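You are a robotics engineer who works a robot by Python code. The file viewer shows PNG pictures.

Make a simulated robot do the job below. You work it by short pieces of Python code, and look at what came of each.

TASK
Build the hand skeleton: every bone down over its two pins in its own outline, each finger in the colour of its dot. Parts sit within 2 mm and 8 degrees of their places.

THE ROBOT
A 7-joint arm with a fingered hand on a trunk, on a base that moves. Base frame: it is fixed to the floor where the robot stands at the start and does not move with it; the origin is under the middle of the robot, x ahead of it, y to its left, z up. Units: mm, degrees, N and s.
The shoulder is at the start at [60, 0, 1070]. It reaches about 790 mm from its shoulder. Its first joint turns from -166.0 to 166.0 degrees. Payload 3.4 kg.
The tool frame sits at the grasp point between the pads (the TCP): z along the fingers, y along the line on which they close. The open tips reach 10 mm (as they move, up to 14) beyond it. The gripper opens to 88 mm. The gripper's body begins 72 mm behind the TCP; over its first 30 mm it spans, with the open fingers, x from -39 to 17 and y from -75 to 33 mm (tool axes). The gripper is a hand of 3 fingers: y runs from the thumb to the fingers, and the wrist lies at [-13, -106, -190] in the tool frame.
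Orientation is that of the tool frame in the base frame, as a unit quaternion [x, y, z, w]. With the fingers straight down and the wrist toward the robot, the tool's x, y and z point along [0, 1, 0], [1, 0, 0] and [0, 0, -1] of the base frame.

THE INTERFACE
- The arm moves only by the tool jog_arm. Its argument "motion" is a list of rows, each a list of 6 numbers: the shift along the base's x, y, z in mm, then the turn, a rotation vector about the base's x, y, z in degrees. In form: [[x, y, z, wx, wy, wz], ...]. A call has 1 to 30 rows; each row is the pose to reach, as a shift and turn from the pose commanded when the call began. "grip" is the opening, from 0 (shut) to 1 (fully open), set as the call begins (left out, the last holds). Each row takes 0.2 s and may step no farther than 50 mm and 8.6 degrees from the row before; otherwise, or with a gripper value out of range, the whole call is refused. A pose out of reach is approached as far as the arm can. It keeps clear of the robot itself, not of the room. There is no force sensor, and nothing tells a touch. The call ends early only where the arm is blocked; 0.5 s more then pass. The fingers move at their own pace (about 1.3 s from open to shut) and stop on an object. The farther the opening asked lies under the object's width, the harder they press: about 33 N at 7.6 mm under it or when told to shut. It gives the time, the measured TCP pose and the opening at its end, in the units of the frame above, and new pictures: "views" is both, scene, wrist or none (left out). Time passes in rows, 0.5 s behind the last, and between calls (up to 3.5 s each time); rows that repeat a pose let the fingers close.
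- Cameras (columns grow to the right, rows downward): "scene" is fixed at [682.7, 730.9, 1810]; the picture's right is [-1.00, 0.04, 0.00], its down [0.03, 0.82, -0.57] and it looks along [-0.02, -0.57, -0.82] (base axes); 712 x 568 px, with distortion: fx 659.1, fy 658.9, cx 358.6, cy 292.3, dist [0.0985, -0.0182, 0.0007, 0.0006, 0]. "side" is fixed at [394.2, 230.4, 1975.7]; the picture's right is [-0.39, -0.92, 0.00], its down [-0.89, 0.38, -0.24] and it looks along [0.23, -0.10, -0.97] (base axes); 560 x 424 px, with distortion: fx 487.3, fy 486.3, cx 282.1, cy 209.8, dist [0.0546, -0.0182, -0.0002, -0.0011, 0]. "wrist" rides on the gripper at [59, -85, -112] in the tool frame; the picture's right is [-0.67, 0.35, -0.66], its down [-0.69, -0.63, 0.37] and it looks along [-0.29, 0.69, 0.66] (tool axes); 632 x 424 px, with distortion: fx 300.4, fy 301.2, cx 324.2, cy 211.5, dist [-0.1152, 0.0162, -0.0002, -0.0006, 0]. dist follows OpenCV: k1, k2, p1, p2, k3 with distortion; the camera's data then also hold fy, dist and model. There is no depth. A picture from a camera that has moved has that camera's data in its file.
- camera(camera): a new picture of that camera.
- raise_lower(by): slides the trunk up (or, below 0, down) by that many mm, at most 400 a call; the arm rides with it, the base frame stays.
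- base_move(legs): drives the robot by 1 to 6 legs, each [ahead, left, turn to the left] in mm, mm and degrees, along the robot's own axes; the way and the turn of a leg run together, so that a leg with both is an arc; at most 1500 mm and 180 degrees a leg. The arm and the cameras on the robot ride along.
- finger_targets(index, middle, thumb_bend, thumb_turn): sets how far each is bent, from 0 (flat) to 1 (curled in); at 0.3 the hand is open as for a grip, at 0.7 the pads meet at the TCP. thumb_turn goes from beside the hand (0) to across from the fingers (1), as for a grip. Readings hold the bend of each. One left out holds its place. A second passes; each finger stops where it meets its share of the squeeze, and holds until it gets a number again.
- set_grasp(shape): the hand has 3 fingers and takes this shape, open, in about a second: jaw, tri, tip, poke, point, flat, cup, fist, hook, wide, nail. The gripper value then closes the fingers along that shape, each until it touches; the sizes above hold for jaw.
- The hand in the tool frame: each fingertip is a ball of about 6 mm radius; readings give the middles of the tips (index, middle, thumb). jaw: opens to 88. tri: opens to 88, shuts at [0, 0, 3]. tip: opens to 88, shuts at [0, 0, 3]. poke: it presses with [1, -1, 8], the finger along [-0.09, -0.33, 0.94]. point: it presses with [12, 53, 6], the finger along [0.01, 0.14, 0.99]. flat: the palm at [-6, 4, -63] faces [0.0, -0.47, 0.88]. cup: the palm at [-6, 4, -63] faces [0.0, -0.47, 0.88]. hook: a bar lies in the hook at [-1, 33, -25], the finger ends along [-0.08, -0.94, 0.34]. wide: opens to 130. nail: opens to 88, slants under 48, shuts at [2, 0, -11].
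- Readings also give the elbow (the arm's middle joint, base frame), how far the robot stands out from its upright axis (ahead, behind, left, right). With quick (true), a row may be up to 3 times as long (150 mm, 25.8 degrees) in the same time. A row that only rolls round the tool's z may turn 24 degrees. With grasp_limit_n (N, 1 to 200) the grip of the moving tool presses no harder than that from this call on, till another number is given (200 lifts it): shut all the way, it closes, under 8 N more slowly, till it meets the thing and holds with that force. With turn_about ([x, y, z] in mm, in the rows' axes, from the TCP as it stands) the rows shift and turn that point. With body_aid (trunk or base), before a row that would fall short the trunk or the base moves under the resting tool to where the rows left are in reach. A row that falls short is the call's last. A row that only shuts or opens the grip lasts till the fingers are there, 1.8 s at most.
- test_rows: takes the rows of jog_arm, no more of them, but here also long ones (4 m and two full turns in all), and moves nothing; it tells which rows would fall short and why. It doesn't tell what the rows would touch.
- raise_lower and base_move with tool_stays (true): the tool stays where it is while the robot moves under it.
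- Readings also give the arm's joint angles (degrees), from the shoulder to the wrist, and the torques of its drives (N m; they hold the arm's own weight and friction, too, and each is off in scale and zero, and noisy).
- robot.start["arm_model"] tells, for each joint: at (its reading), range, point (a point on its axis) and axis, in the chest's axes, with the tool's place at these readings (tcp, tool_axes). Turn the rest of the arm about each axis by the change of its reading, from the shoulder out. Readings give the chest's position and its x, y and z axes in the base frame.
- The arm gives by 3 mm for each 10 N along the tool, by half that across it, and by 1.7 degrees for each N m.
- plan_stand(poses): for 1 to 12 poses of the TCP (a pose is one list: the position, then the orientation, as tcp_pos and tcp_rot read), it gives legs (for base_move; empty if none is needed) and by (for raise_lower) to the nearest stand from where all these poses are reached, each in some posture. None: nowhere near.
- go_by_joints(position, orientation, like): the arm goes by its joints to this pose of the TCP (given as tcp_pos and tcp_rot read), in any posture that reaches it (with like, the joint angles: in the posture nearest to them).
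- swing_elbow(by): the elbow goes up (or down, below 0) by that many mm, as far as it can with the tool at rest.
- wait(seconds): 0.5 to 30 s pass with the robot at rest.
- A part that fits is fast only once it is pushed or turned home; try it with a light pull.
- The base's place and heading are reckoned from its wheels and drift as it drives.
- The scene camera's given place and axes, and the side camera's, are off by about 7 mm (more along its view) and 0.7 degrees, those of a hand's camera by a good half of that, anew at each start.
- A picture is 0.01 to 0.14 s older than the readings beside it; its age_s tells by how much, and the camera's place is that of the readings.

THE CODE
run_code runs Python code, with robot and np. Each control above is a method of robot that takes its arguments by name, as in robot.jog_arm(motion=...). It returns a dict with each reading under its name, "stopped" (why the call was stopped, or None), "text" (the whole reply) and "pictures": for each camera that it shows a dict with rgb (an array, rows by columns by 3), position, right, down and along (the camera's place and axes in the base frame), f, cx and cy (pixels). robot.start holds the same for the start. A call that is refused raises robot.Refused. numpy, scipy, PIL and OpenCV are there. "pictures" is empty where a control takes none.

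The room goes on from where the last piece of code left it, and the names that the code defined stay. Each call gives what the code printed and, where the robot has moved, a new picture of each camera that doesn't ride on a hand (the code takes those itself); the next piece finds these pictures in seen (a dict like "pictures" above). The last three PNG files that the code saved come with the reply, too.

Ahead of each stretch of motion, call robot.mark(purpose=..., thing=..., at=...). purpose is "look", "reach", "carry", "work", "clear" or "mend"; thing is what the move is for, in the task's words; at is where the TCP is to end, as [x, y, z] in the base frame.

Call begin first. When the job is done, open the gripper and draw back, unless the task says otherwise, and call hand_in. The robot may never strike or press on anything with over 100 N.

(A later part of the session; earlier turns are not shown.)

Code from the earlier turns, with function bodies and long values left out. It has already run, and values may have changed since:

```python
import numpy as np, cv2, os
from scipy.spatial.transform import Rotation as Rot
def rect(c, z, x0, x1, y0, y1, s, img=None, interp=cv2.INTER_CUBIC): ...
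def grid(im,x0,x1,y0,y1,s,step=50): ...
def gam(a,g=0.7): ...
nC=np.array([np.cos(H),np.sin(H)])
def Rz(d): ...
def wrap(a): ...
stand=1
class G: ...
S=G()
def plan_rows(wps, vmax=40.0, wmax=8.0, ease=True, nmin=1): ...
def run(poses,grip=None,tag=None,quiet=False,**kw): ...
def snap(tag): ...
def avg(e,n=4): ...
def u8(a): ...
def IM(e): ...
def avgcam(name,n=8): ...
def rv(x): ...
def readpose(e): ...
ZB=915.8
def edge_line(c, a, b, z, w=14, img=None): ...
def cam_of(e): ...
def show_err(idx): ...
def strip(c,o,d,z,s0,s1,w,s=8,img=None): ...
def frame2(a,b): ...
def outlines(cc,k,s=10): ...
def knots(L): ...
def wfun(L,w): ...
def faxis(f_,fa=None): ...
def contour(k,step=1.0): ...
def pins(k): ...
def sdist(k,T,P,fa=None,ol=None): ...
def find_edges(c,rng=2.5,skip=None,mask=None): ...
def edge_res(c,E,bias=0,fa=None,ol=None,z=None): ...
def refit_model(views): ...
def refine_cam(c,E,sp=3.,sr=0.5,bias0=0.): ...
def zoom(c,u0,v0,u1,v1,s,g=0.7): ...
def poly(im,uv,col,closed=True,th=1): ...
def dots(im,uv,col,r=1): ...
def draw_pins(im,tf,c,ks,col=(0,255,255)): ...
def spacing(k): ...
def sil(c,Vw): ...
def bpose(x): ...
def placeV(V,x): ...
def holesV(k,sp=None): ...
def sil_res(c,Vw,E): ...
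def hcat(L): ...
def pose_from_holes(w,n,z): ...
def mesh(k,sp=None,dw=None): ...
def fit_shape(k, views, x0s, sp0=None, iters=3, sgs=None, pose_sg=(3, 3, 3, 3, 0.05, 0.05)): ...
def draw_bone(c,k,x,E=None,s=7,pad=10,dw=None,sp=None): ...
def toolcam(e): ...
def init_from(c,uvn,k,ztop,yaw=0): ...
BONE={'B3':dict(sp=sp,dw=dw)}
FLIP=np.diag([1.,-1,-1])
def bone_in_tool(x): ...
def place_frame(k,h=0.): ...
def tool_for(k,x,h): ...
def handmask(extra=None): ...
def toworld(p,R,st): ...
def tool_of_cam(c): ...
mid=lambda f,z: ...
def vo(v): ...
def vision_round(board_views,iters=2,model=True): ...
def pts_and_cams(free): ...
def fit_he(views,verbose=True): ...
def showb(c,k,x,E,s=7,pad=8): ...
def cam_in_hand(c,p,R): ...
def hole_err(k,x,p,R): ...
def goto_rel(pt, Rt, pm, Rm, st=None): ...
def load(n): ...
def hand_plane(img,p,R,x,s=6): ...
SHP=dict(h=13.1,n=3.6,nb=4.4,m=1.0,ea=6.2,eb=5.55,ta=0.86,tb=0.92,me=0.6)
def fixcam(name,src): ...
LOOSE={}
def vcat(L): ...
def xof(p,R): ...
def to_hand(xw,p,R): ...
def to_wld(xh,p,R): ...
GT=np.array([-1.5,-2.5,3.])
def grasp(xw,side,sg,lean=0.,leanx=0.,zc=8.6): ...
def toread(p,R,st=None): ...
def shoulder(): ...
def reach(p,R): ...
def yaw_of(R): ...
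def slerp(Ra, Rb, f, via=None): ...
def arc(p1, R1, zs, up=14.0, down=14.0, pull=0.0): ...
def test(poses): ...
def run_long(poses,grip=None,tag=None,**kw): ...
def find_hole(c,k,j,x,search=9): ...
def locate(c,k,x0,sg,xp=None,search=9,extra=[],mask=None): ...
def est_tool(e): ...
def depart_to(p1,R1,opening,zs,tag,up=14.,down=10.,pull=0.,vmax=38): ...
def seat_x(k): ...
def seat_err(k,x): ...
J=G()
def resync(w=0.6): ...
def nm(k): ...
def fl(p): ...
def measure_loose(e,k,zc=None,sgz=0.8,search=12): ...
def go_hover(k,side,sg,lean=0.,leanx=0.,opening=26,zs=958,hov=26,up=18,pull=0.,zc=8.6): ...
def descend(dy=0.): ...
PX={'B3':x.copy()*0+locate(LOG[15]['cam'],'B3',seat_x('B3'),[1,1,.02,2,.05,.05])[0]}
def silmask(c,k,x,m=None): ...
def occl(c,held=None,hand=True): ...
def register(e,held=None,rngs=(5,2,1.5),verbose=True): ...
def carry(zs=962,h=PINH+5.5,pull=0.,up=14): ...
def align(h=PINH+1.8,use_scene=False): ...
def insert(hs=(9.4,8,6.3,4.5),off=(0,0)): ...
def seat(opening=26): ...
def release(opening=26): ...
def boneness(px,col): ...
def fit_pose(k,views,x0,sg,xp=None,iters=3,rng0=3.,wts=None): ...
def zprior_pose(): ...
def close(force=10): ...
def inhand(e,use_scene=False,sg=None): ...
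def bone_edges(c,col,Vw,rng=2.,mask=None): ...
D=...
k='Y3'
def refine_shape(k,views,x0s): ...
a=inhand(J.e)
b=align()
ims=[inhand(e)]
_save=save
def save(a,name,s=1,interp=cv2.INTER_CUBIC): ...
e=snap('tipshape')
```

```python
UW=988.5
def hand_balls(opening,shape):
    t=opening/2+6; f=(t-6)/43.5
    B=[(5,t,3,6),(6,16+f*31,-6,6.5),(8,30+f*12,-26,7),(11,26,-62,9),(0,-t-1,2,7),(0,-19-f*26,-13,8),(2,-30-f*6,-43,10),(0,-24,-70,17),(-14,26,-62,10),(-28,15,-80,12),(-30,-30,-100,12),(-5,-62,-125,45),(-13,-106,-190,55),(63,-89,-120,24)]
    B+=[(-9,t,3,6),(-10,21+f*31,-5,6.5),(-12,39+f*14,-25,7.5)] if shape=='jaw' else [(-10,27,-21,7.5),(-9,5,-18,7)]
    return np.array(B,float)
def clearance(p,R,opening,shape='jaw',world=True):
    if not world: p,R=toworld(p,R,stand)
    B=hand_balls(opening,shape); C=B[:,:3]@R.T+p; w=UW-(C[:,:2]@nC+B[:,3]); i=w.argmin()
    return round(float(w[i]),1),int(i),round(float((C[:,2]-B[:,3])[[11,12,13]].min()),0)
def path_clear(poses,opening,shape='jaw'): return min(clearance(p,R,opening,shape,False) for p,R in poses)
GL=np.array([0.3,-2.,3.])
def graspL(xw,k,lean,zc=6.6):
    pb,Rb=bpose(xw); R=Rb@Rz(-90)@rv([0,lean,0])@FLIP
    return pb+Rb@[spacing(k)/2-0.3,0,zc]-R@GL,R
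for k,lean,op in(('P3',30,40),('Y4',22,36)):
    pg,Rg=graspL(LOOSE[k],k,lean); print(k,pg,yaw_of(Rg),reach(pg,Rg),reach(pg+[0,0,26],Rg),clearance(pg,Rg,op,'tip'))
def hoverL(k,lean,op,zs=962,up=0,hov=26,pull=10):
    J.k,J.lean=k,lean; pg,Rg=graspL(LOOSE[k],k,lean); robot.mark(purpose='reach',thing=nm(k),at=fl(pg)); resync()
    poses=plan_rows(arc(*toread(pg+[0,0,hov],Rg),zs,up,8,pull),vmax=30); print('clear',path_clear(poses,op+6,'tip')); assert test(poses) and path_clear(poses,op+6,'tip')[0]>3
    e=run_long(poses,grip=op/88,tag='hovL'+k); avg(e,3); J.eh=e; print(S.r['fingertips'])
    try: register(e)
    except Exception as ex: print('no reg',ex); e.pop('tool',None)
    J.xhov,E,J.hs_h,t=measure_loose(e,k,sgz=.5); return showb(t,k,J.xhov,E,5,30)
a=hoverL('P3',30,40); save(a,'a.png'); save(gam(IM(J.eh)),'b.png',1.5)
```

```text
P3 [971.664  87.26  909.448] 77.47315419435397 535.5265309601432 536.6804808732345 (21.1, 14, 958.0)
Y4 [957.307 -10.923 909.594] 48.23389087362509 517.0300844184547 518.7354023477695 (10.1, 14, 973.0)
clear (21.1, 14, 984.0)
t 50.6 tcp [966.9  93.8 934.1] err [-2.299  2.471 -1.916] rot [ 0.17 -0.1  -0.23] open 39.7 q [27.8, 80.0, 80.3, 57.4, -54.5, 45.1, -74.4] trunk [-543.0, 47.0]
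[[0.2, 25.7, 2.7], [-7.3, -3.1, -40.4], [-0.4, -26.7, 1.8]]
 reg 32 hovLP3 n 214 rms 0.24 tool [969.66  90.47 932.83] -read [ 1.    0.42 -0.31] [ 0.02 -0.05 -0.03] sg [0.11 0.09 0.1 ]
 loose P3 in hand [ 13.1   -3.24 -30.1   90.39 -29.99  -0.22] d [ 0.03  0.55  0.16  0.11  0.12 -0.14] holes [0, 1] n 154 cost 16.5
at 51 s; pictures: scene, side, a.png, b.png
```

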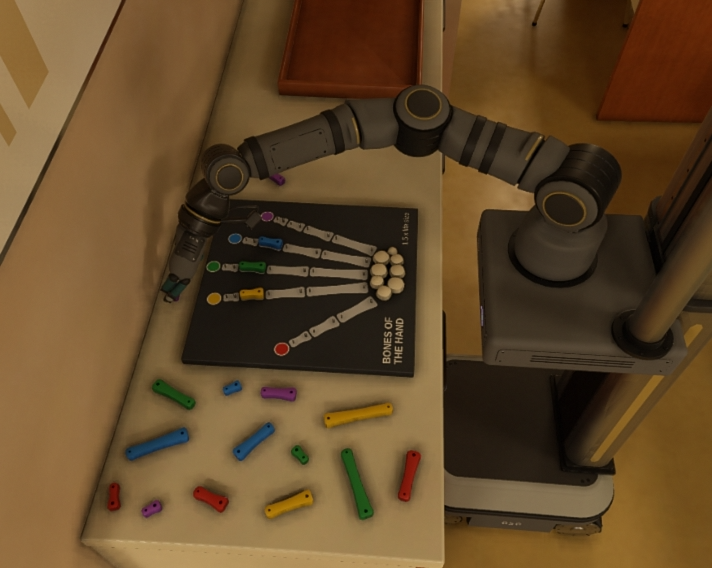

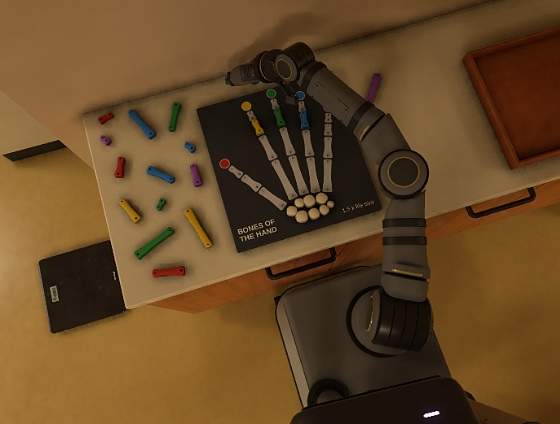

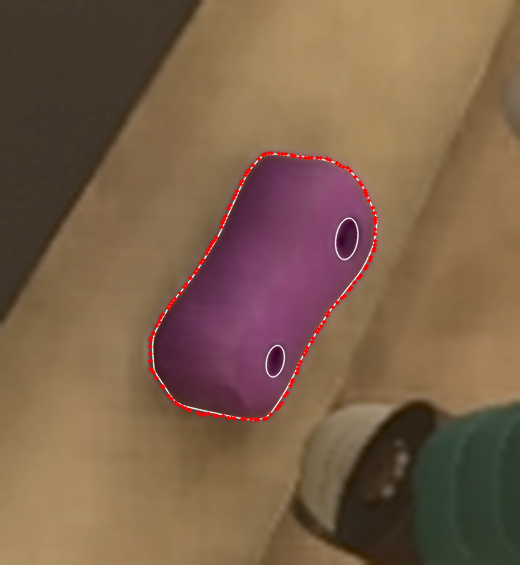

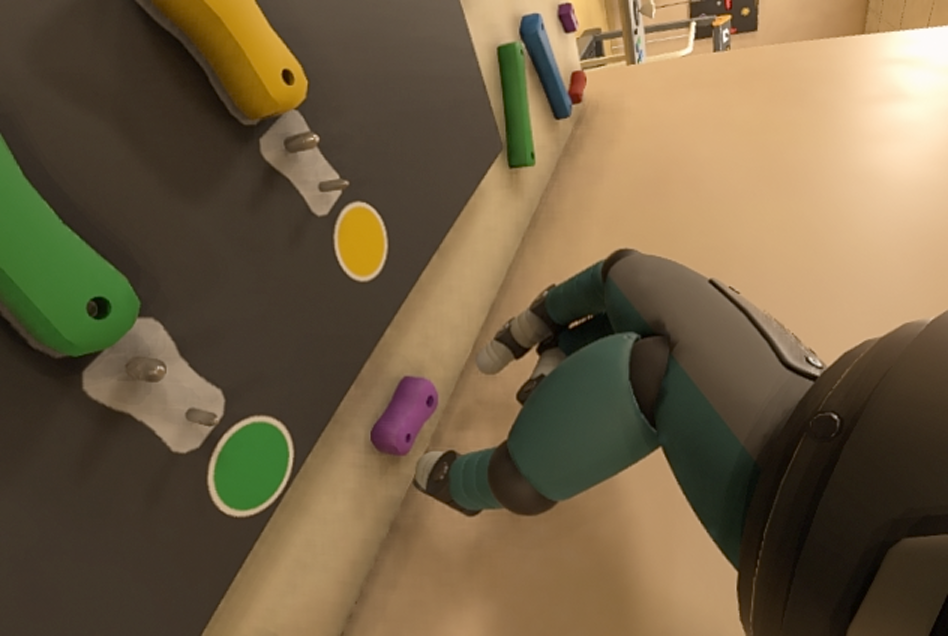

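```python
GL=np.array([0.,-1.,2.4])
def descendL(force=9):
    k=J.k; p,R=est_tool(J.eh); xw=to_wld(J.xhov,p,R); xw[4:]=0; xw[2]=LOOSE[k][2]
    pg,Rg=graspL(xw,k,J.lean); pc,Rc=goto_rel(pg,Rg,p,R)
    e=run([(pc+[0,0,h],Rc) for h in(16,8,2.5,0)],tag='downL'+k); avg(e,2); J.ed=e; assert not S.r['stopped']
    try: register(e)
    except Exception as ex: print('no reg',ex); e.pop('tool',None)
    J.xdown,E,J.hs_d,t=measure_loose(e,k,sgz=.5); a=showb(t,k,J.xdown,E,5,25)
    cen=placeV(np.array([spacing(k)/2-.3,0,6.]),J.xdown); print('centre in hand',cen)
    assert abs(cen[0])<3 and abs(cen[1]-1)<4 and abs(cen[2]+2.8)<3
    run([(S.p,S.R)],grip=0,grasp_limit_n=force,quiet=True); e=snap('gripL'+k); avg(e,2); J.eg=e; t=toolcam(e)
    x,s_,Es,hs,f=locate(t,k,J.xdown,[2.5,2.5,1,4,3,3],search=10); J.xh=x; J.hs=hs
    print(' grip',S.r['opening'],S.r['fingertips'],x.round(2),(x-J.xdown).round(2)); return hcat([a,showb(t,k,x,Es[0],5,25)])
save(descendL(),'a.png')
```

```text
t 51.8 tcp [970.1  89.4 909.9] err [-0.743  2.765 -2.069] rot [ 0.23 -0.21 -0.01] open 39.7 q [27.5, 82.6, 79.6, 56.1, -54.3, 44.1, -77.3] trunk [-543.0, 47.0]
 reg 33 downLP3 n 216 rms 0.25 tool [971.98  85.53 909.91] -read [-0.09  0.18  0.6 ] [ 0.12 -0.08  0.01] sg [0.07 0.05 0.08]
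 loose P3 in hand [  4.76  -7.5   -8.33  89.76 -29.92  -0.42] d [ 0.34  0.68  0.49 -0.12  0.14 -0.09] holes [0, 1] n 150 cost 33.1
centre in hand [ 1.804  1.078 -3.062]
 grip 25.4 [[1.9, 17.5, 2.7], [-7.1, -3.7, -43.2], [-0.4, -19.8, 2.6]] [  5.47  -5.96  -6.64  88.68 -27.45  -3.03] [ 0.71  1.54  1.69 -1.07  2.47 -2.6 ]
at 53 s; pictures: scene, side, a.png
```

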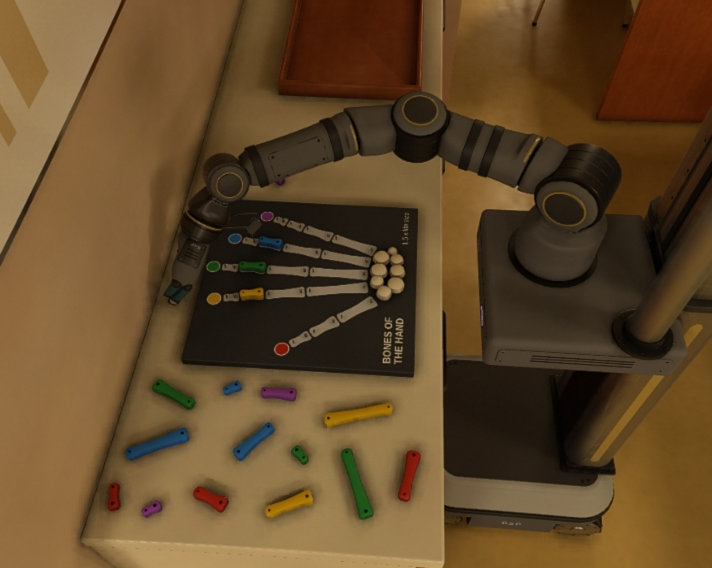

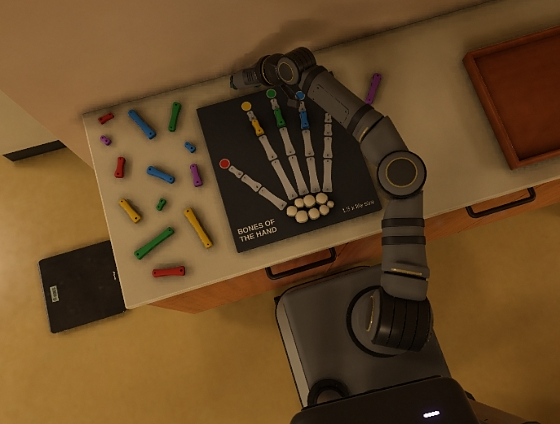

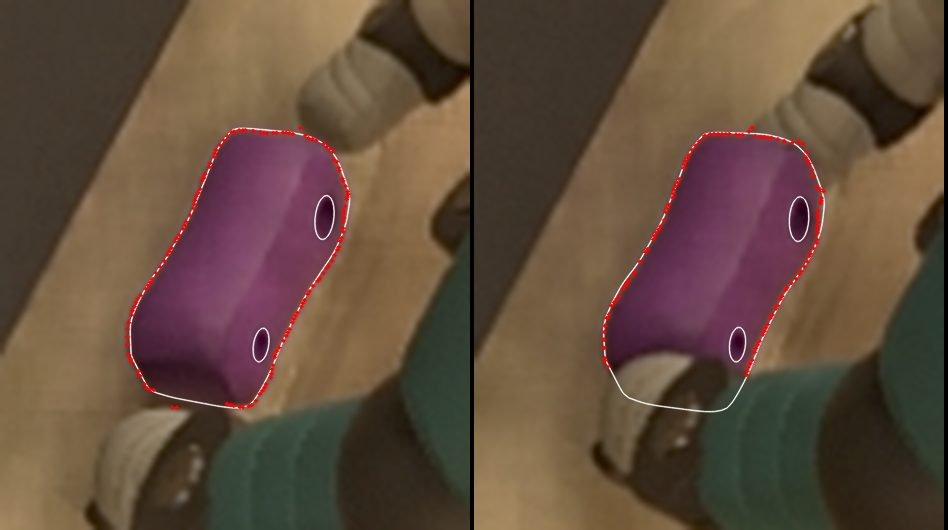

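```python
def carryL(spot,theta,zs=950,op=40):
    k=J.k; D=spacing(k); xw=np.r_[np.array(spot)-Rz(theta)[:2,0]*D/2,ZB,theta,0,0]; J.xw=xw
    xh=J.xdown.copy(); xh[:2]=J.xh[:2]; pb,Rb=bone_in_tool(J.xdown); pw,Rw=bpose(xw); R=Rw@Rb.T; p=pw-R@pb; J.pt=(p,R)
    print('yaw',yaw_of(R),'reach',reach(p,R)); robot.mark(purpose='carry',thing=nm(k),at=fl(p)); resync()
    poses=plan_rows(arc(*toread(p+[0,0,6],R),zs,24,8,8),vmax=32); print(path_clear(poses,30,'tip')); assert test(poses)
    e=run_long(poses,tag='overL'+k); avg(e,2); J.e=e; register(e,(k,J.xh))
    x,s_,Es,hs,f=locate(toolcam(e),k,J.xh,[2,2,1,5,15,5],xp=J.xdown,search=10); print(' held',x.round(2),(x-J.xdown).round(2),S.r['opening'],list(hs)); J.xh=x
    xb=to_wld(x,*e['tool']); print(' world',xb.round(2),'lowest %.1f'%(placeV(mesh(k),xb)[...,2].min()-ZB)); return showb(toolcam(e),k,x,Es[0],5,25)
def dropL(op):
    k=J.k; pm,Rm=J.e['tool']; p,R=J.pt; dz=p[2]-0.3-pm[2]
    run([(S.p+[0,0,dz*.6],S.R),(S.p+[0,0,dz],S.R)],quiet=True)
    robot.mark(purpose='clear',thing=nm(k),at=fl(S.p+[0,0,20]))
    e=run([(S.p,S.R)],grip=op/88,tag='relL'+k); avg(e,3); J.e=e; register(e,(k,J.xh))
    x0=to_wld(J.xh,*e['tool']); x0[2]=ZB; x0[4:]=0
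    x,s_,Es,hs,f=locate(e['cam'],k,x0,[3,3,.02,8,.02,.02],search=10); LOOSE[k]=x; print(' lies at',x.round(2),list(hs),len(Es[0]),'cost %.1f'%f.cost); return showb(e['cam'],k,x,Es[0],5,25)
a=carryL((872,-70),-100); save(a,'a.png')
```

```text
yaw 80.42275275066136 reach 479.3978749528782
(19.6, 14, 974.0)
t 55.2 tcp [872.  -66.7 931.3] err [ 0.673 -1.143 -0.627] rot [-0.39  0.2  -0.17] open 24.2 q [61.8, 81.7, 87.3, 80.8, -50.5, 52.2, -88.7] trunk [-543.0, 47.0]
 reg 35 overLP3 n 599 rms 0.17 tool [872.36 -68.67 930.86] -read [0.21 0.79 0.58] [ 0.24 -0.16  0.  ] sg [0.05 0.04 0.06]
 held [  5.04  -6.56  -7.56  90.8  -26.52  -0.06] [0.28 0.93 0.77 1.04 3.4  0.36] 24.2 [0]
 world [872.88 -62.07 921.81 -99.05   3.38  -0.31] lowest 5.7
at 55 s; pictures: scene, side, a.png
```

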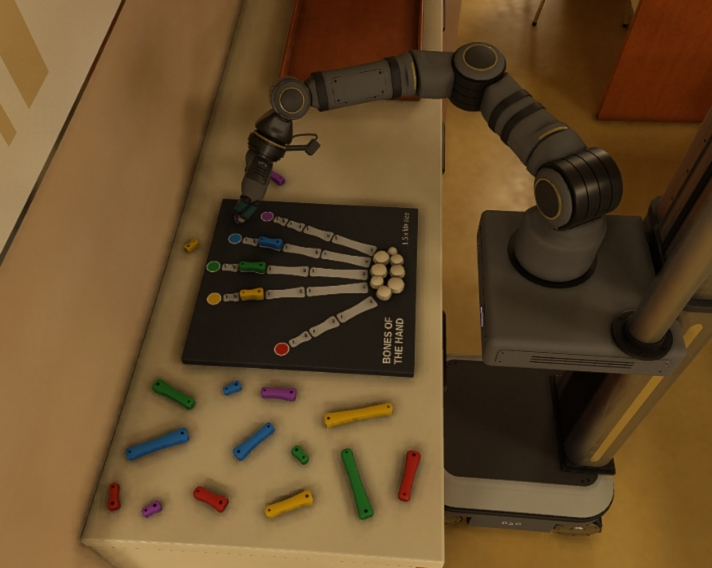

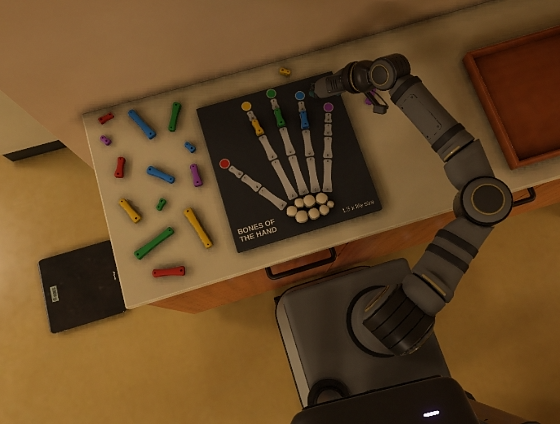

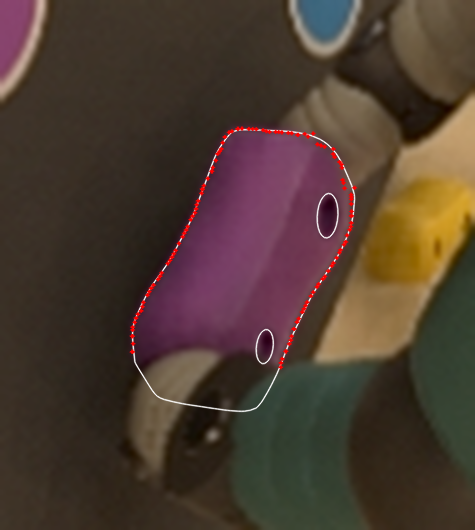

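```python
a=dropL(37); b=hoverL('Y4',22,37,zs=955,up=18,pull=0); save(hcat([a,b]),'a.png')
```

```text
t 57.5 tcp [870.1 -66.3 925.6] err [-1.227 -0.743 -0.526] rot [-0.27  0.33 -0.13] open 38.8 q [61.8, 82.0, 86.8, 81.1, -50.8, 51.6, -88.8] trunk [-543.0, 47.0]
 reg 36 relLP3 n 585 rms 0.18 tool [871.82 -68.1  925.55] -read [1.12 0.77 0.04] [ 0.13 -0.13  0.03] sg [0.05 0.04 0.06]
 lies at [874.38 -62.03 915.8  -99.18   0.     0.  ] [0, 1] 140 cost 25.1
clear (10.8, 14, 999.0)
t 59.5 tcp [954.8  -7.1 935.9] err [-0.303  0.607  0.407] rot [-0.05 -0.15  0.07] open 37.6 q [36.7, 69.9, 70.0, 65.7, -58.5, 39.0, -40.9] trunk [-543.0, 47.0]
[[0.6, 25.2, 3.2], [-6.8, -3.9, -39.8], [-0.5, -25.7, 3.4]]
 reg 37 hovLY4 n 308 rms 0.25 tool [956.64 -10.33 935.21] -read [ 0.98  0.97 -0.66] [ 0.1  -0.11  0.04] sg [0.1  0.07 0.08]
 loose Y4 in hand [ 11.61  -3.41 -33.24  90.29 -22.07  -0.34] d [-0.06  0.81 -0.06  0.37  0.16 -0.06] holes [0, 1] n 134 cost 21.1
at 60 s; pictures: scene, side, a.png
```

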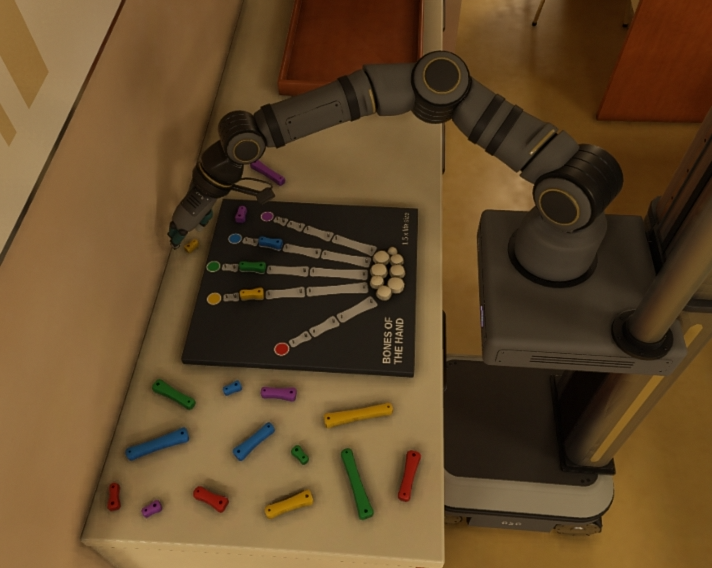

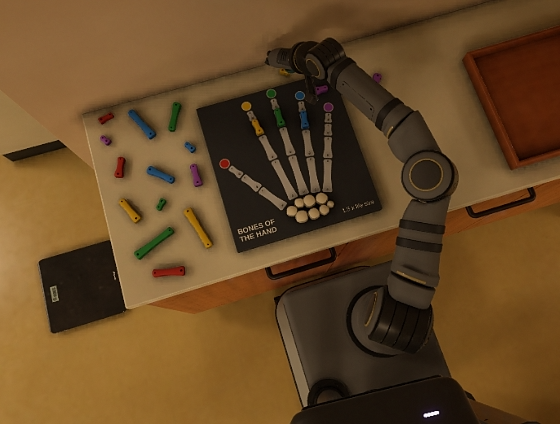

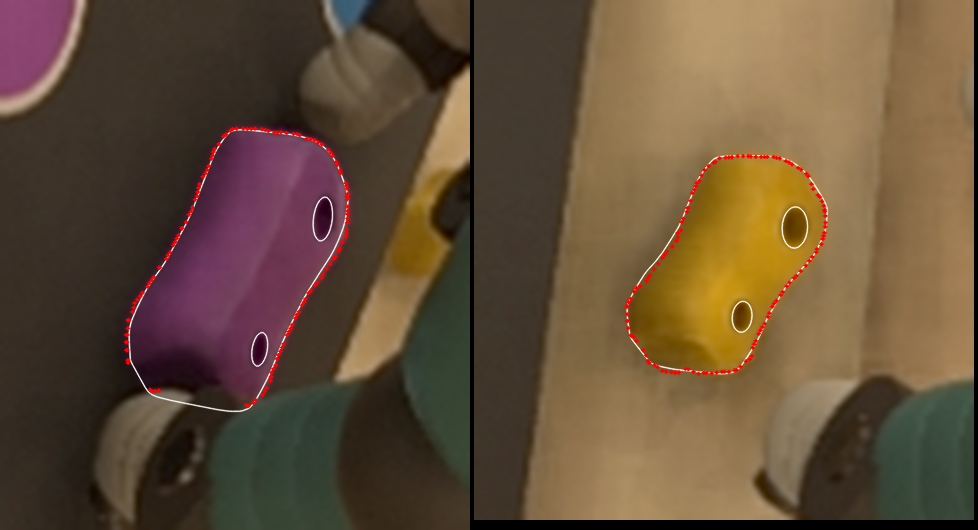

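```python
a=descendL(); b=carryL((888,156),-105,zs=955); save(hcat([a,b]),'a.png')
```

```text
t 60.7 tcp [956.3  -8.7 909.9] err [1.683 0.995 0.696] rot [ 0.12 -0.02  0.04] open 37.6 q [36.0, 72.3, 68.2, 65.1, -58.9, 37.1, -41.8] trunk [-543.0, 47.0]
 reg 38 downLY4 n 249 rms 0.29 tool [957.8  -12.86 909.88] -read [0.32 0.01 0.38] [-0.08 -0.22 -0.02] sg [0.07 0.06 0.06]
 loose Y4 in hand [  4.16  -4.81  -8.9   89.98 -21.83   0.06] d [-0.23  0.7  -0.14  0.16  0.16  0.05] holes [0, 1] n 144 cost 30.6
centre in hand [ 1.933  1.573 -3.338]
 grip 21.0 [[-0.5, 16.0, 3.0], [-6.4, -2.6, -42.2], [0.6, -17.4, 1.5]] [  4.09  -5.4   -8.44  89.87 -20.47   0.61] [-0.07 -0.59  0.46 -0.11  1.37  0.54]
yaw 74.99170764721819 reach 474.2190342255971
(10.0, 14, 988.0)
t 64.4 tcp [885.  159.6 933.5] err [-0.871 -1.328  1.316] rot [ 0.22 -0.28  0.1 ] open 19.9 q [33.6, 70.2, 77.3, 82.5, -58.1, 39.1, -48.9] trunk [-543.0, 47.0]
 reg 40 overLY4 n 314 rms 0.22 tool [888.68 156.83 932.19] -read [ 0.65  0.6  -0.38] [ 0.05 -0.04  0.13] sg [0.06 0.07 0.06]
 held [  3.87  -5.4   -8.74  89.8  -17.86  -0.81] [-0.29 -0.59  0.16 -0.18  3.97 -0.87] 19.9 [0, 1]
 world [ 889.79  162.18  922.67 -105.33    4.2    -0.34] lowest 6.5
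at 64 s; pictures: scene, side, a.png
```

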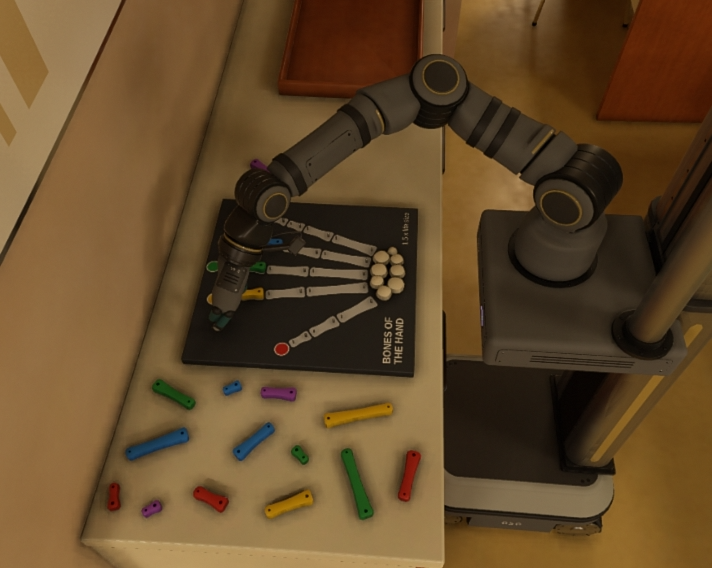

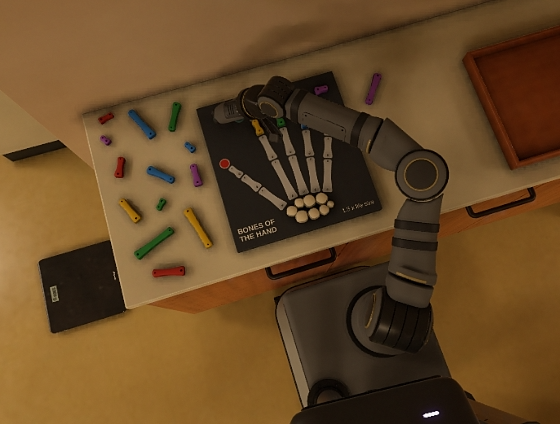

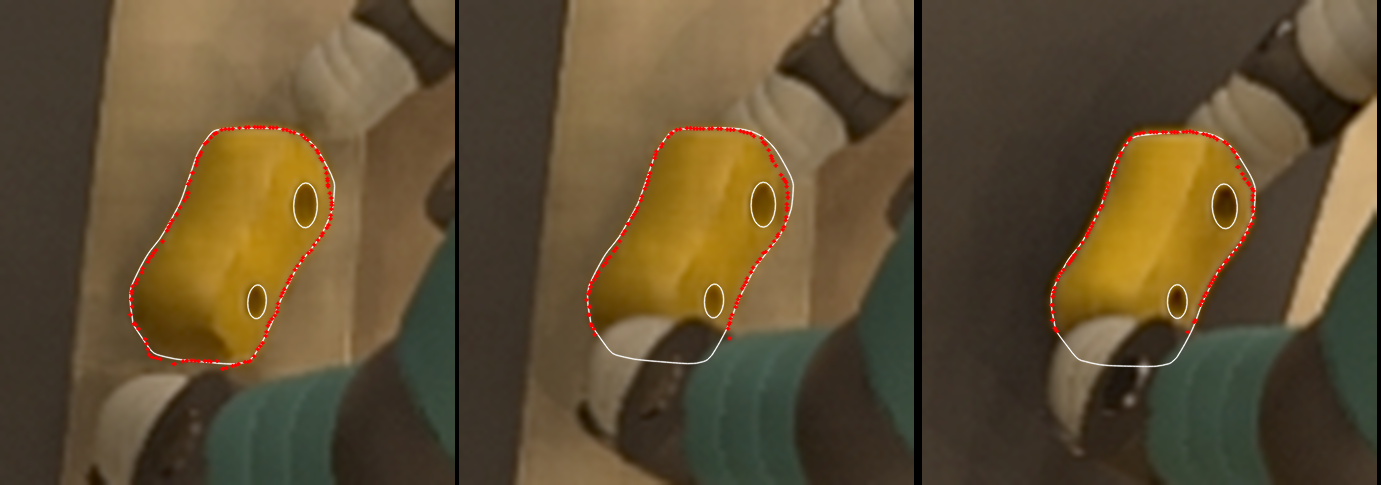

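```python
a=dropL(34)
pg,Rg=grasp(LOOSE['Y4'],'B',7,7,0,7.3); print(reach(*tool_for('Y4',to_hand(LOOSE['Y4'],pg,Rg),0)),reach(*tool_for('Y4',to_hand(LOOSE['Y4'],pg,Rg),15)))
Rm_=slerp(S.R,toread(pg,Rg)[1],0.3)
run(plan_rows([(S.p+[0,0,16],S.R),(S.p+[0,0,34],Rm_)],vmax=16),quiet=True)
robot.mark(purpose='reach',thing=nm('Y4'),at=fl(pg)); S.r=robot.set_grasp(shape='jaw')
def go_hover(k,side,sg,lean=0.,leanx=0.,opening=26,zs=958,hov=26,up=18,pull=0.,zc=6.5,reg=False):
    J.k,J.side,J.sg,J.lean,J.leanx,J.zc=k,side,sg,lean,leanx,zc
    pg,Rg=grasp(LOOSE[k],side,sg,lean,leanx,zc); J.xh0=to_hand(LOOSE[k],pg,Rg)
    print(k,'yaw %.0f reach %.0f place reach %.0f'%(yaw_of(Rg),reach(pg,Rg),reach(*tool_for(k,J.xh0,0))),clearance(pg,Rg,opening))
    robot.mark(purpose='reach',thing=nm(k),at=fl(pg)); resync()
    poses=plan_rows(arc(*toread(pg+[0,0,hov],Rg),zs,up,8,pull),vmax=38); assert test(poses); assert path_clear(poses,opening)[0]>4,path_clear(poses,opening)
    e=run_long(poses,grip=opening/88 if abs(opening-S.r['opening'])>3.2 else None,tag='hov'+k); avg(e,3); J.eh=e; J.reg=reg
    if reg: tryreg(e)
    J.xhov,E,J.hs_h,t=measure_loose(e,k,sgz=.5); return showb(t,k,J.xhov,E,5,30)
def tryreg(e,held=None):
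    try: register(e,held)
    except Exception as ex: print(' no reg',repr(ex)); e.pop('tool',None); e.pop('cam',None)
b=go_hover('Y4','B',7,lean=7,zc=7.3,up=0,zs=958,reg=True); save(hcat([a,b]),'a.png'); save(gam(IM(J.eh)),'b.png',1.5)
```

```text
t 66.9 tcp [884.2 160.1 926.4] err [-1.671 -0.828  1.091] rot [ 0.13 -0.27 -0.04] open 32.0 q [33.2, 70.6, 76.4, 82.7, -58.5, 38.2, -48.7] trunk [-543.0, 47.0]
 reg 41 relLY4 n 299 rms 0.25 tool [888.72 157.84 925.2 ] -read [ 1.44  1.35 -0.21] [ 0.14 -0.01  0.04] sg [0.06 0.07 0.06]
 lies at [ 889.53  162.75  915.8  -104.67    0.      0.  ] [0, 1] 108 cost 15.5
540.6042429224439 542.072033052243
Y4 yaw -15 reach 489 place reach 541 (68.7, 16, 1006.0)
t 73.5 tcp [888.1 159.7 952.3] err [ 0.594 -0.716 -0.162] rot [-0.21 -0.19 -0.12] open 26.6 q [-0.9, 45.6, 38.2, 76.2, -69.1, 54.0, 68.4] trunk [-543.0, 47.0]
 reg 42 hovY4 n 101 rms 0.14 tool [890.06 156.64 952.04] -read [-1.1   0.01  0.58] [ 0.09 -0.26  0.17] sg [0.43 0.43 0.69]
 no reg AssertionError()
 loose Y4 in hand [  10.84    1.99  -34.71 -181.81   -0.18    7.06] d [ 0.98 -1.28 -0.01 -1.92  0.03 -0.03] holes [0] n 94 cost 7.2
at 74 s; pictures: scene, side, a.png, b.png
```

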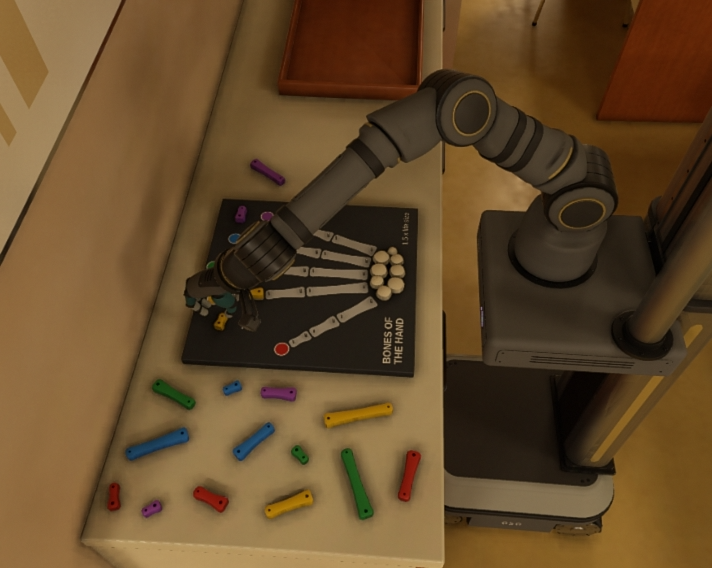

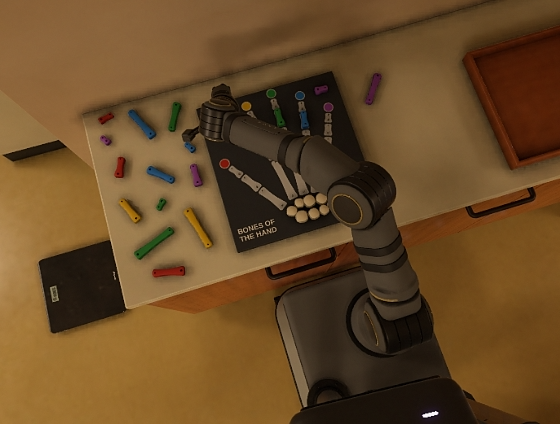

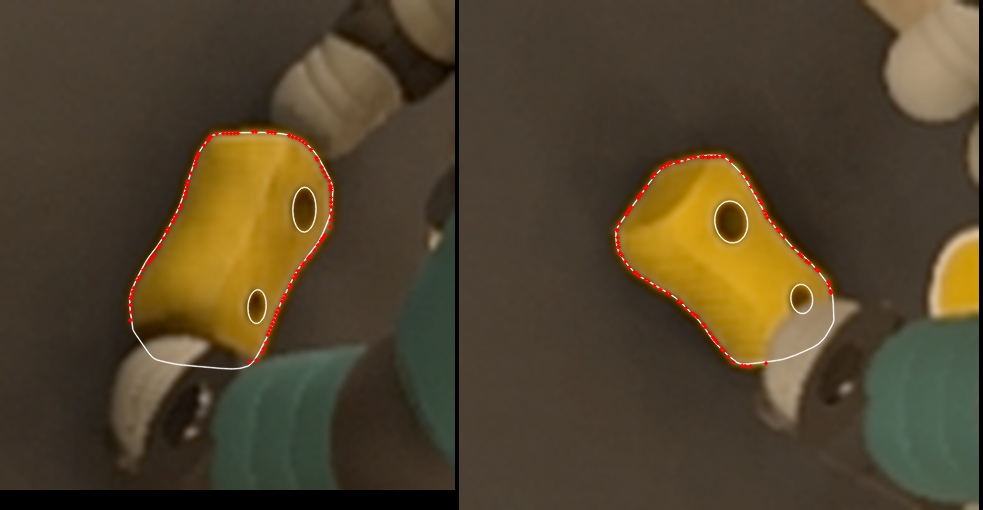

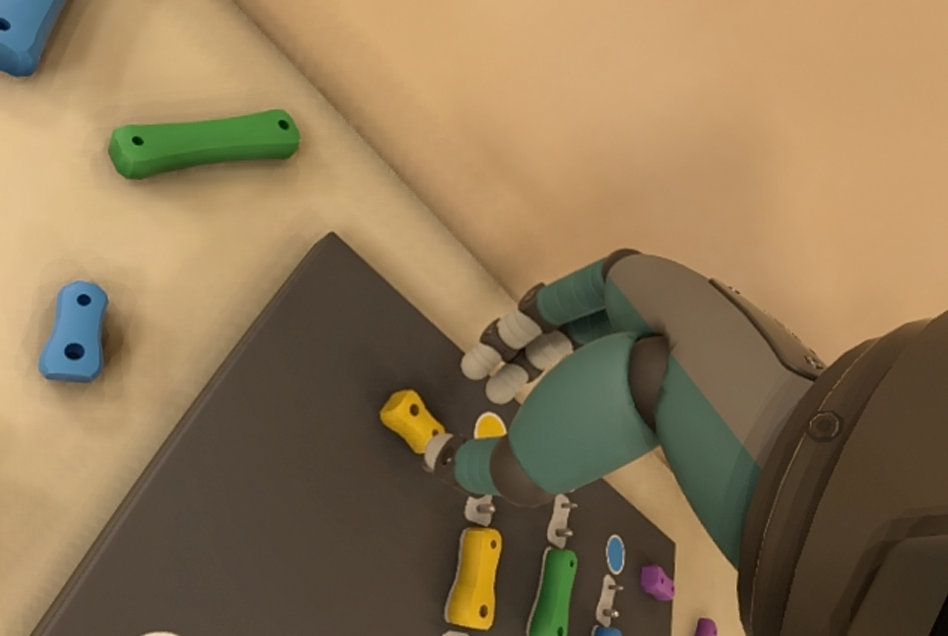

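```python
def descend(dy=0.):
    k=J.k; p,R=est_tool(J.eh); xw=to_wld(J.xhov,p,R); xw[4:]=0; xw[2]=LOOSE[k][2]
    pg,Rg=grasp(xw,J.side,J.sg,J.lean,J.leanx,J.zc); pg=pg+Rg[:,1]*dy
    pc,Rc=goto_rel(pg,Rg,p,R); e=run([(pc+[0,0,h],Rc) for h in(17,8,2.5,0)],tag='down'+k); avg(e,3); J.ed=e
    assert not S.r['stopped']
    if J.reg: tryreg(e)
    J.xdown,E,J.hs_d,t=measure_loose(e,k,sgz=.5); d=J.xdown-J.xh0; d[3]=wrap(d[3]); print('  off plan',d.round(2))
    assert np.abs(d[:2]).max()<3.5 and -2.2<d[2]<3 and abs(d[3])<5, 'off plan'
    return showb(t,k,J.xdown,E,5,22)
def zprior_pose():
    k=J.k; P=[toworld(*readpose(e),e['stand']) for e in(J.ed,J.eg)]; p=(P[0][0]+P[1][0])/2; R=Rot.from_matrix([P[0][1],P[1][1]]).mean().as_matrix()
    if 'tool' in J.ed: p=0.75*J.ed['tool'][0]+0.25*p
    x0=to_hand(LOOSE[k],p,R); x,s_,Es,hs,f=locate(toolcam(J.ed),k,x0,[3,3,.3,3,.1,.1],search=12); return x,x0,Es,hs,f
a=descend(); b=close(10); c_=carry(zs=952); save(hcat([a,b,c_]),'a.png'); print(S.r['fingertips'])
```

```text
t 74.7 tcp [888.8 161.9 928.1] err [0.512 0.385 1.204] rot [-0.24  0.06 -0.17] open 26.6 q [-3.1, 48.5, 35.9, 75.5, -70.6, 53.6, 72.2] trunk [-543.0, 47.0]
 reg 43 downY4 n 111 rms 0.13 tool [891.21 157.97 926.  ] -read [-0.47 -1.27 -0.54] [-0.04 -0.24  0.07] sg [0.38 0.42 0.62]
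 no reg AssertionError()
 loose Y4 in hand [   5.18    1.53  -10.6  -181.07    0.49    7.18] d [ 1.11 -1.49 -0.28 -3.    0.04  0.04] holes [0, 1] n 85 cost 9.9
  off plan [-1.16 -0.97 -1.21 -1.07  0.49  0.18]
 grip 8.9 [0.67, 0.69, 0.64, 1.0] [[5.4, 9.4, 3.0], [-10.1, 7.6, 2.5], [-0.2, -11.6, 2.4]] 
  x [   6.36    2.36  -10.54 -181.29    0.56    7.42] d [ 1.09  0.7  -0.01 -0.54  0.09  0.25] [0] 76 cost 4.2
Y4 place yaw 94 reach 543
t 79.9 tcp [874.8 111.3 941.8] err [ 1.362 -0.924  0.193] rot [-0.27 -0.03 -0.18] open 0.2 q [24.7, 78.9, 83.3, 51.2, -43.5, 76.5, -80.3] trunk [-543.0, 47.0]
 reg 45 overY4 n 836 rms 0.20 tool [876.5  108.69 939.89] -read [-0.05 -0.02 -0.69] [0.17 0.06 0.03] sg [0.08 0.04 0.04]
  held [   8.69    2.23  -10.57 -188.58    0.48    7.86] [0.43 0.88 0.39 3.96 1.49 2.95] [5] cost 1.9 open 0.2 hole moved {}
  err [[-1.96, -0.35, 12.53], [-2.07, -2.04, 12.41]]
[[4.2, 2.1, 2.7], [-9.4, 0.8, 2.8], [-1.3, -3.5, 2.1]]
at 80 s; pictures: scene, side, a.png
```

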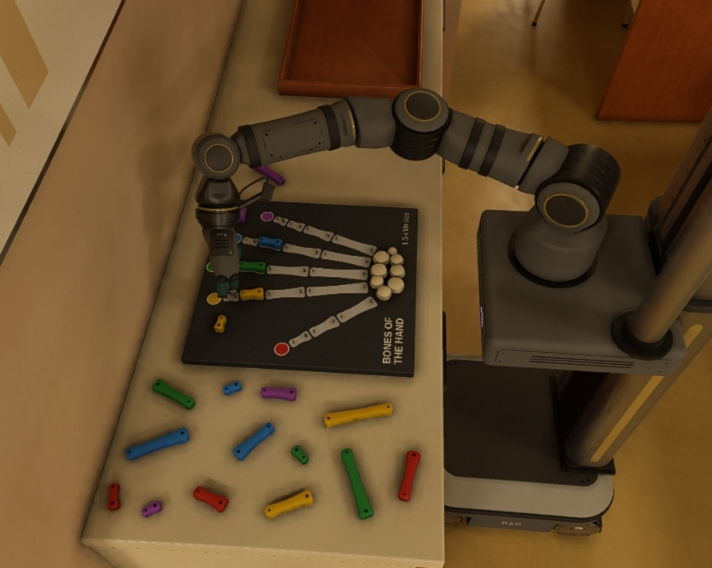

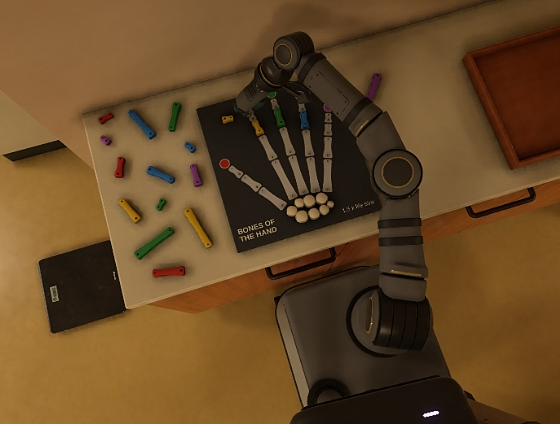

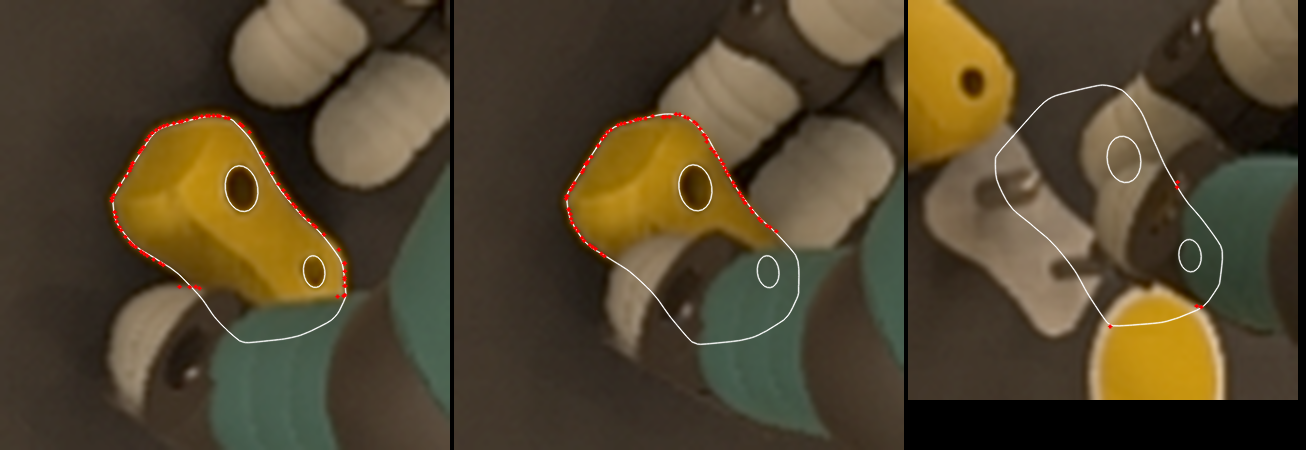

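```python
cs_=[fixcam('scene',avgcam('scene',6)),fixcam('side',avgcam('side',6))]
def refit_fixed(k,x0,cs_,yaws=(0,),shifts=((0,0),)):
    best=None
    for dy in yaws:
      for sh_ in shifts:
        x=x0.copy(); c0=x[:2]+Rz(x[3])[:2,0]*spacing(k)/2+np.array(sh_); x[3]+=dy; x[:2]=c0-Rz(x[3])[:2,0]*spacing(k)/2
        x,sg,Es,f=fit_pose(k,[(c,{},None) for c in cs_],x,[5,5,.05,15,.01,.01],rng0=2.5,iters=4); n=sum(len(E) for E in Es); sc_=n-f.cost
        if best is None or sc_>best[0]: best=(sc_,x,sg,Es)
    return best
box=(860,920,125,185); ims=[grid(gam(u8(rect(c,ZB+12,*box,9,img=c['img']))),*box,9,10) for c in cs_]
b=refit_fixed('Y4',LOOSE['Y4'],cs_,(-15,0,15,30),((0,0),(-3,3),(3,3),(-3,-3))); print(b[:3])
save(hcat(ims+[showb(c,'Y4',b[1],E,12,5) for c,E in zip(cs_,b[3])]),'a.png')
```

```text
(np.float64(67.51724714029228), array([ 890.179,  167.189,  915.799, -101.134,    0.002,    0.   ]), array([0.195, 0.211, 0.05 , 1.236, 0.01 , 0.01 ]))
at 80 s; pictures: a.png
```

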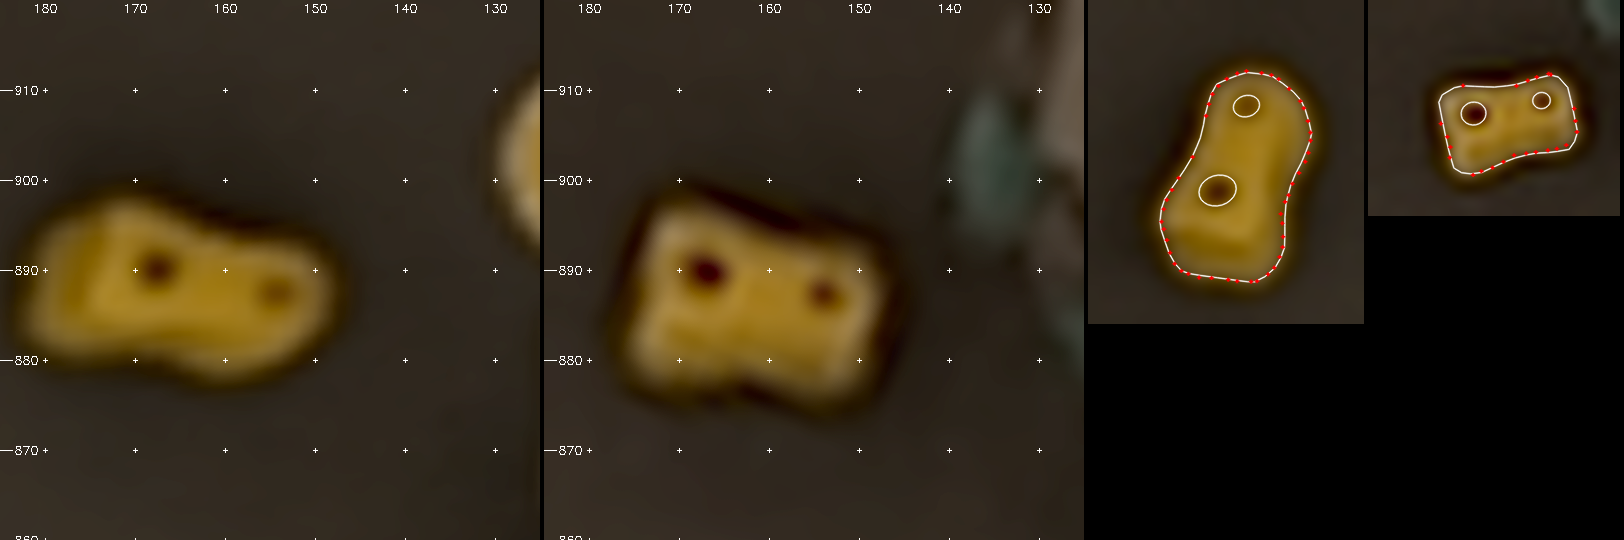

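```python
LOOSE['Y4']=b[1].copy(); LOOSE['Y4'][2]=ZB; LOOSE['Y4'][4:]=0
GTS={'jaw':np.array([-1.5,-1.8,3.]),'tip':np.array([0.,-1.,2.6])}
def shape(s):
    global GT
    if S.r.get('shape')!=s: S.r=robot.set_grasp(shape=s)
    GT=GTS[s]; J.shape=s
GT=GTS['tip']; pg,Rg=grasp(LOOSE['Y4'],'B',7.5,7,0,5.8)
robot.mark(purpose='mend',thing=nm('Y4'),at=fl(pg))
run(plan_rows([(S.p+[2,8,18],slerp(S.R,toread(pg,Rg)[1],0.2))],vmax=12),quiet=True); shape('tip')
_mark=robot.mark
def go_hover(k,side,sg,lean=0.,leanx=0.,opening=26,zs=958,hov=26,up=18,pull=0.,zc=5.8,reg=False,purpose='reach'):
    J.k,J.side,J.sg,J.lean,J.leanx,J.zc=k,side,sg,lean,leanx,zc
    pg,Rg=grasp(LOOSE[k],side,sg,lean,leanx,zc); J.xh0=to_hand(LOOSE[k],pg,Rg)
    print(k,'yaw %.0f reach %.0f place reach %.0f'%(yaw_of(Rg),reach(pg,Rg),reach(*tool_for(k,J.xh0,0))),clearance(pg,Rg,opening,J.shape))
    robot.mark(purpose=purpose,thing=nm(k),at=fl(pg)); resync()
    poses=plan_rows(arc(*toread(pg+[0,0,hov],Rg),zs,up,8,pull),vmax=38); assert test(poses); assert path_clear(poses,opening,J.shape)[0]>4,path_clear(poses,opening,J.shape)
    e=run_long(poses,grip=opening/88 if abs(opening-S.r['opening'])>3.2 else None,tag='hov'+k); avg(e,3); J.eh=e; J.reg=reg
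    if reg: tryreg(e)
    J.xhov,E,J.hs_h,t=measure_loose(e,k,sgz=.5); return showb(t,k,J.xhov,E,5,30)
BONE.pop('Y4',None)
a=go_hover('Y4','B',7.5,lean=7,up=0,zs=958,purpose='mend'); b=descend(); print(S.r['fingertips']); c_=close(9); save(hcat([a,b,c_]),'a.png')
```

```text
Y4 yaw -11 reach 485 place reach 543 (77.1, 2, 1004.0)
t 85.3 tcp [887.4 162.9 950.3] err [ 0.798 -0.313 -0.449] rot [0.01 0.17 0.07] open 25.3 q [0.5, 45.2, 39.2, 77.8, -69.3, 51.6, 65.8] trunk [-543.0, 47.0]
 loose Y4 in hand [ 11.87   0.06 -32.89 180.09   0.22   7.08] d [ 0.69 -0.98 -0.14  0.15  0.06 -0.01] holes [0, 1] n 95 cost 9.2
t 86.5 tcp [886.8 163.7 925.9] err [-0.737  0.117  0.649] rot [-0.21  0.36 -0.02] open 25.3 q [-0.8, 47.3, 37.1, 78.5, -71.4, 49.3, 68.6] trunk [-543.0, 47.0]
 loose Y4 in hand [  8.58   1.17  -9.03 180.13   0.15   7.19] d [ 0.81  0.02 -0.39  0.25  0.07  0.05] holes [0, 1] n 102 cost 11.1
  off plan [ 0.43  0.17 -1.59  0.13  0.15  0.19]
[[0.2, 19.0, 3.1], [-7.6, -2.9, -40.0], [0.0, -19.7, 3.5]]
 grip 10.6 [0.64, 0.93, 0.65, 1.0] [[1.0, 11.3, 3.9], [-7.6, -2.9, -40.0], [-0.5, -15.1, 4.0]] 
  x [  8.38   1.07  -8.92 182.37   0.38   7.49] d [-0.3  -0.28 -0.01  2.23  0.17  0.38] [0] 84 cost 8.4
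at 87 s; pictures: scene, side, a.png
```

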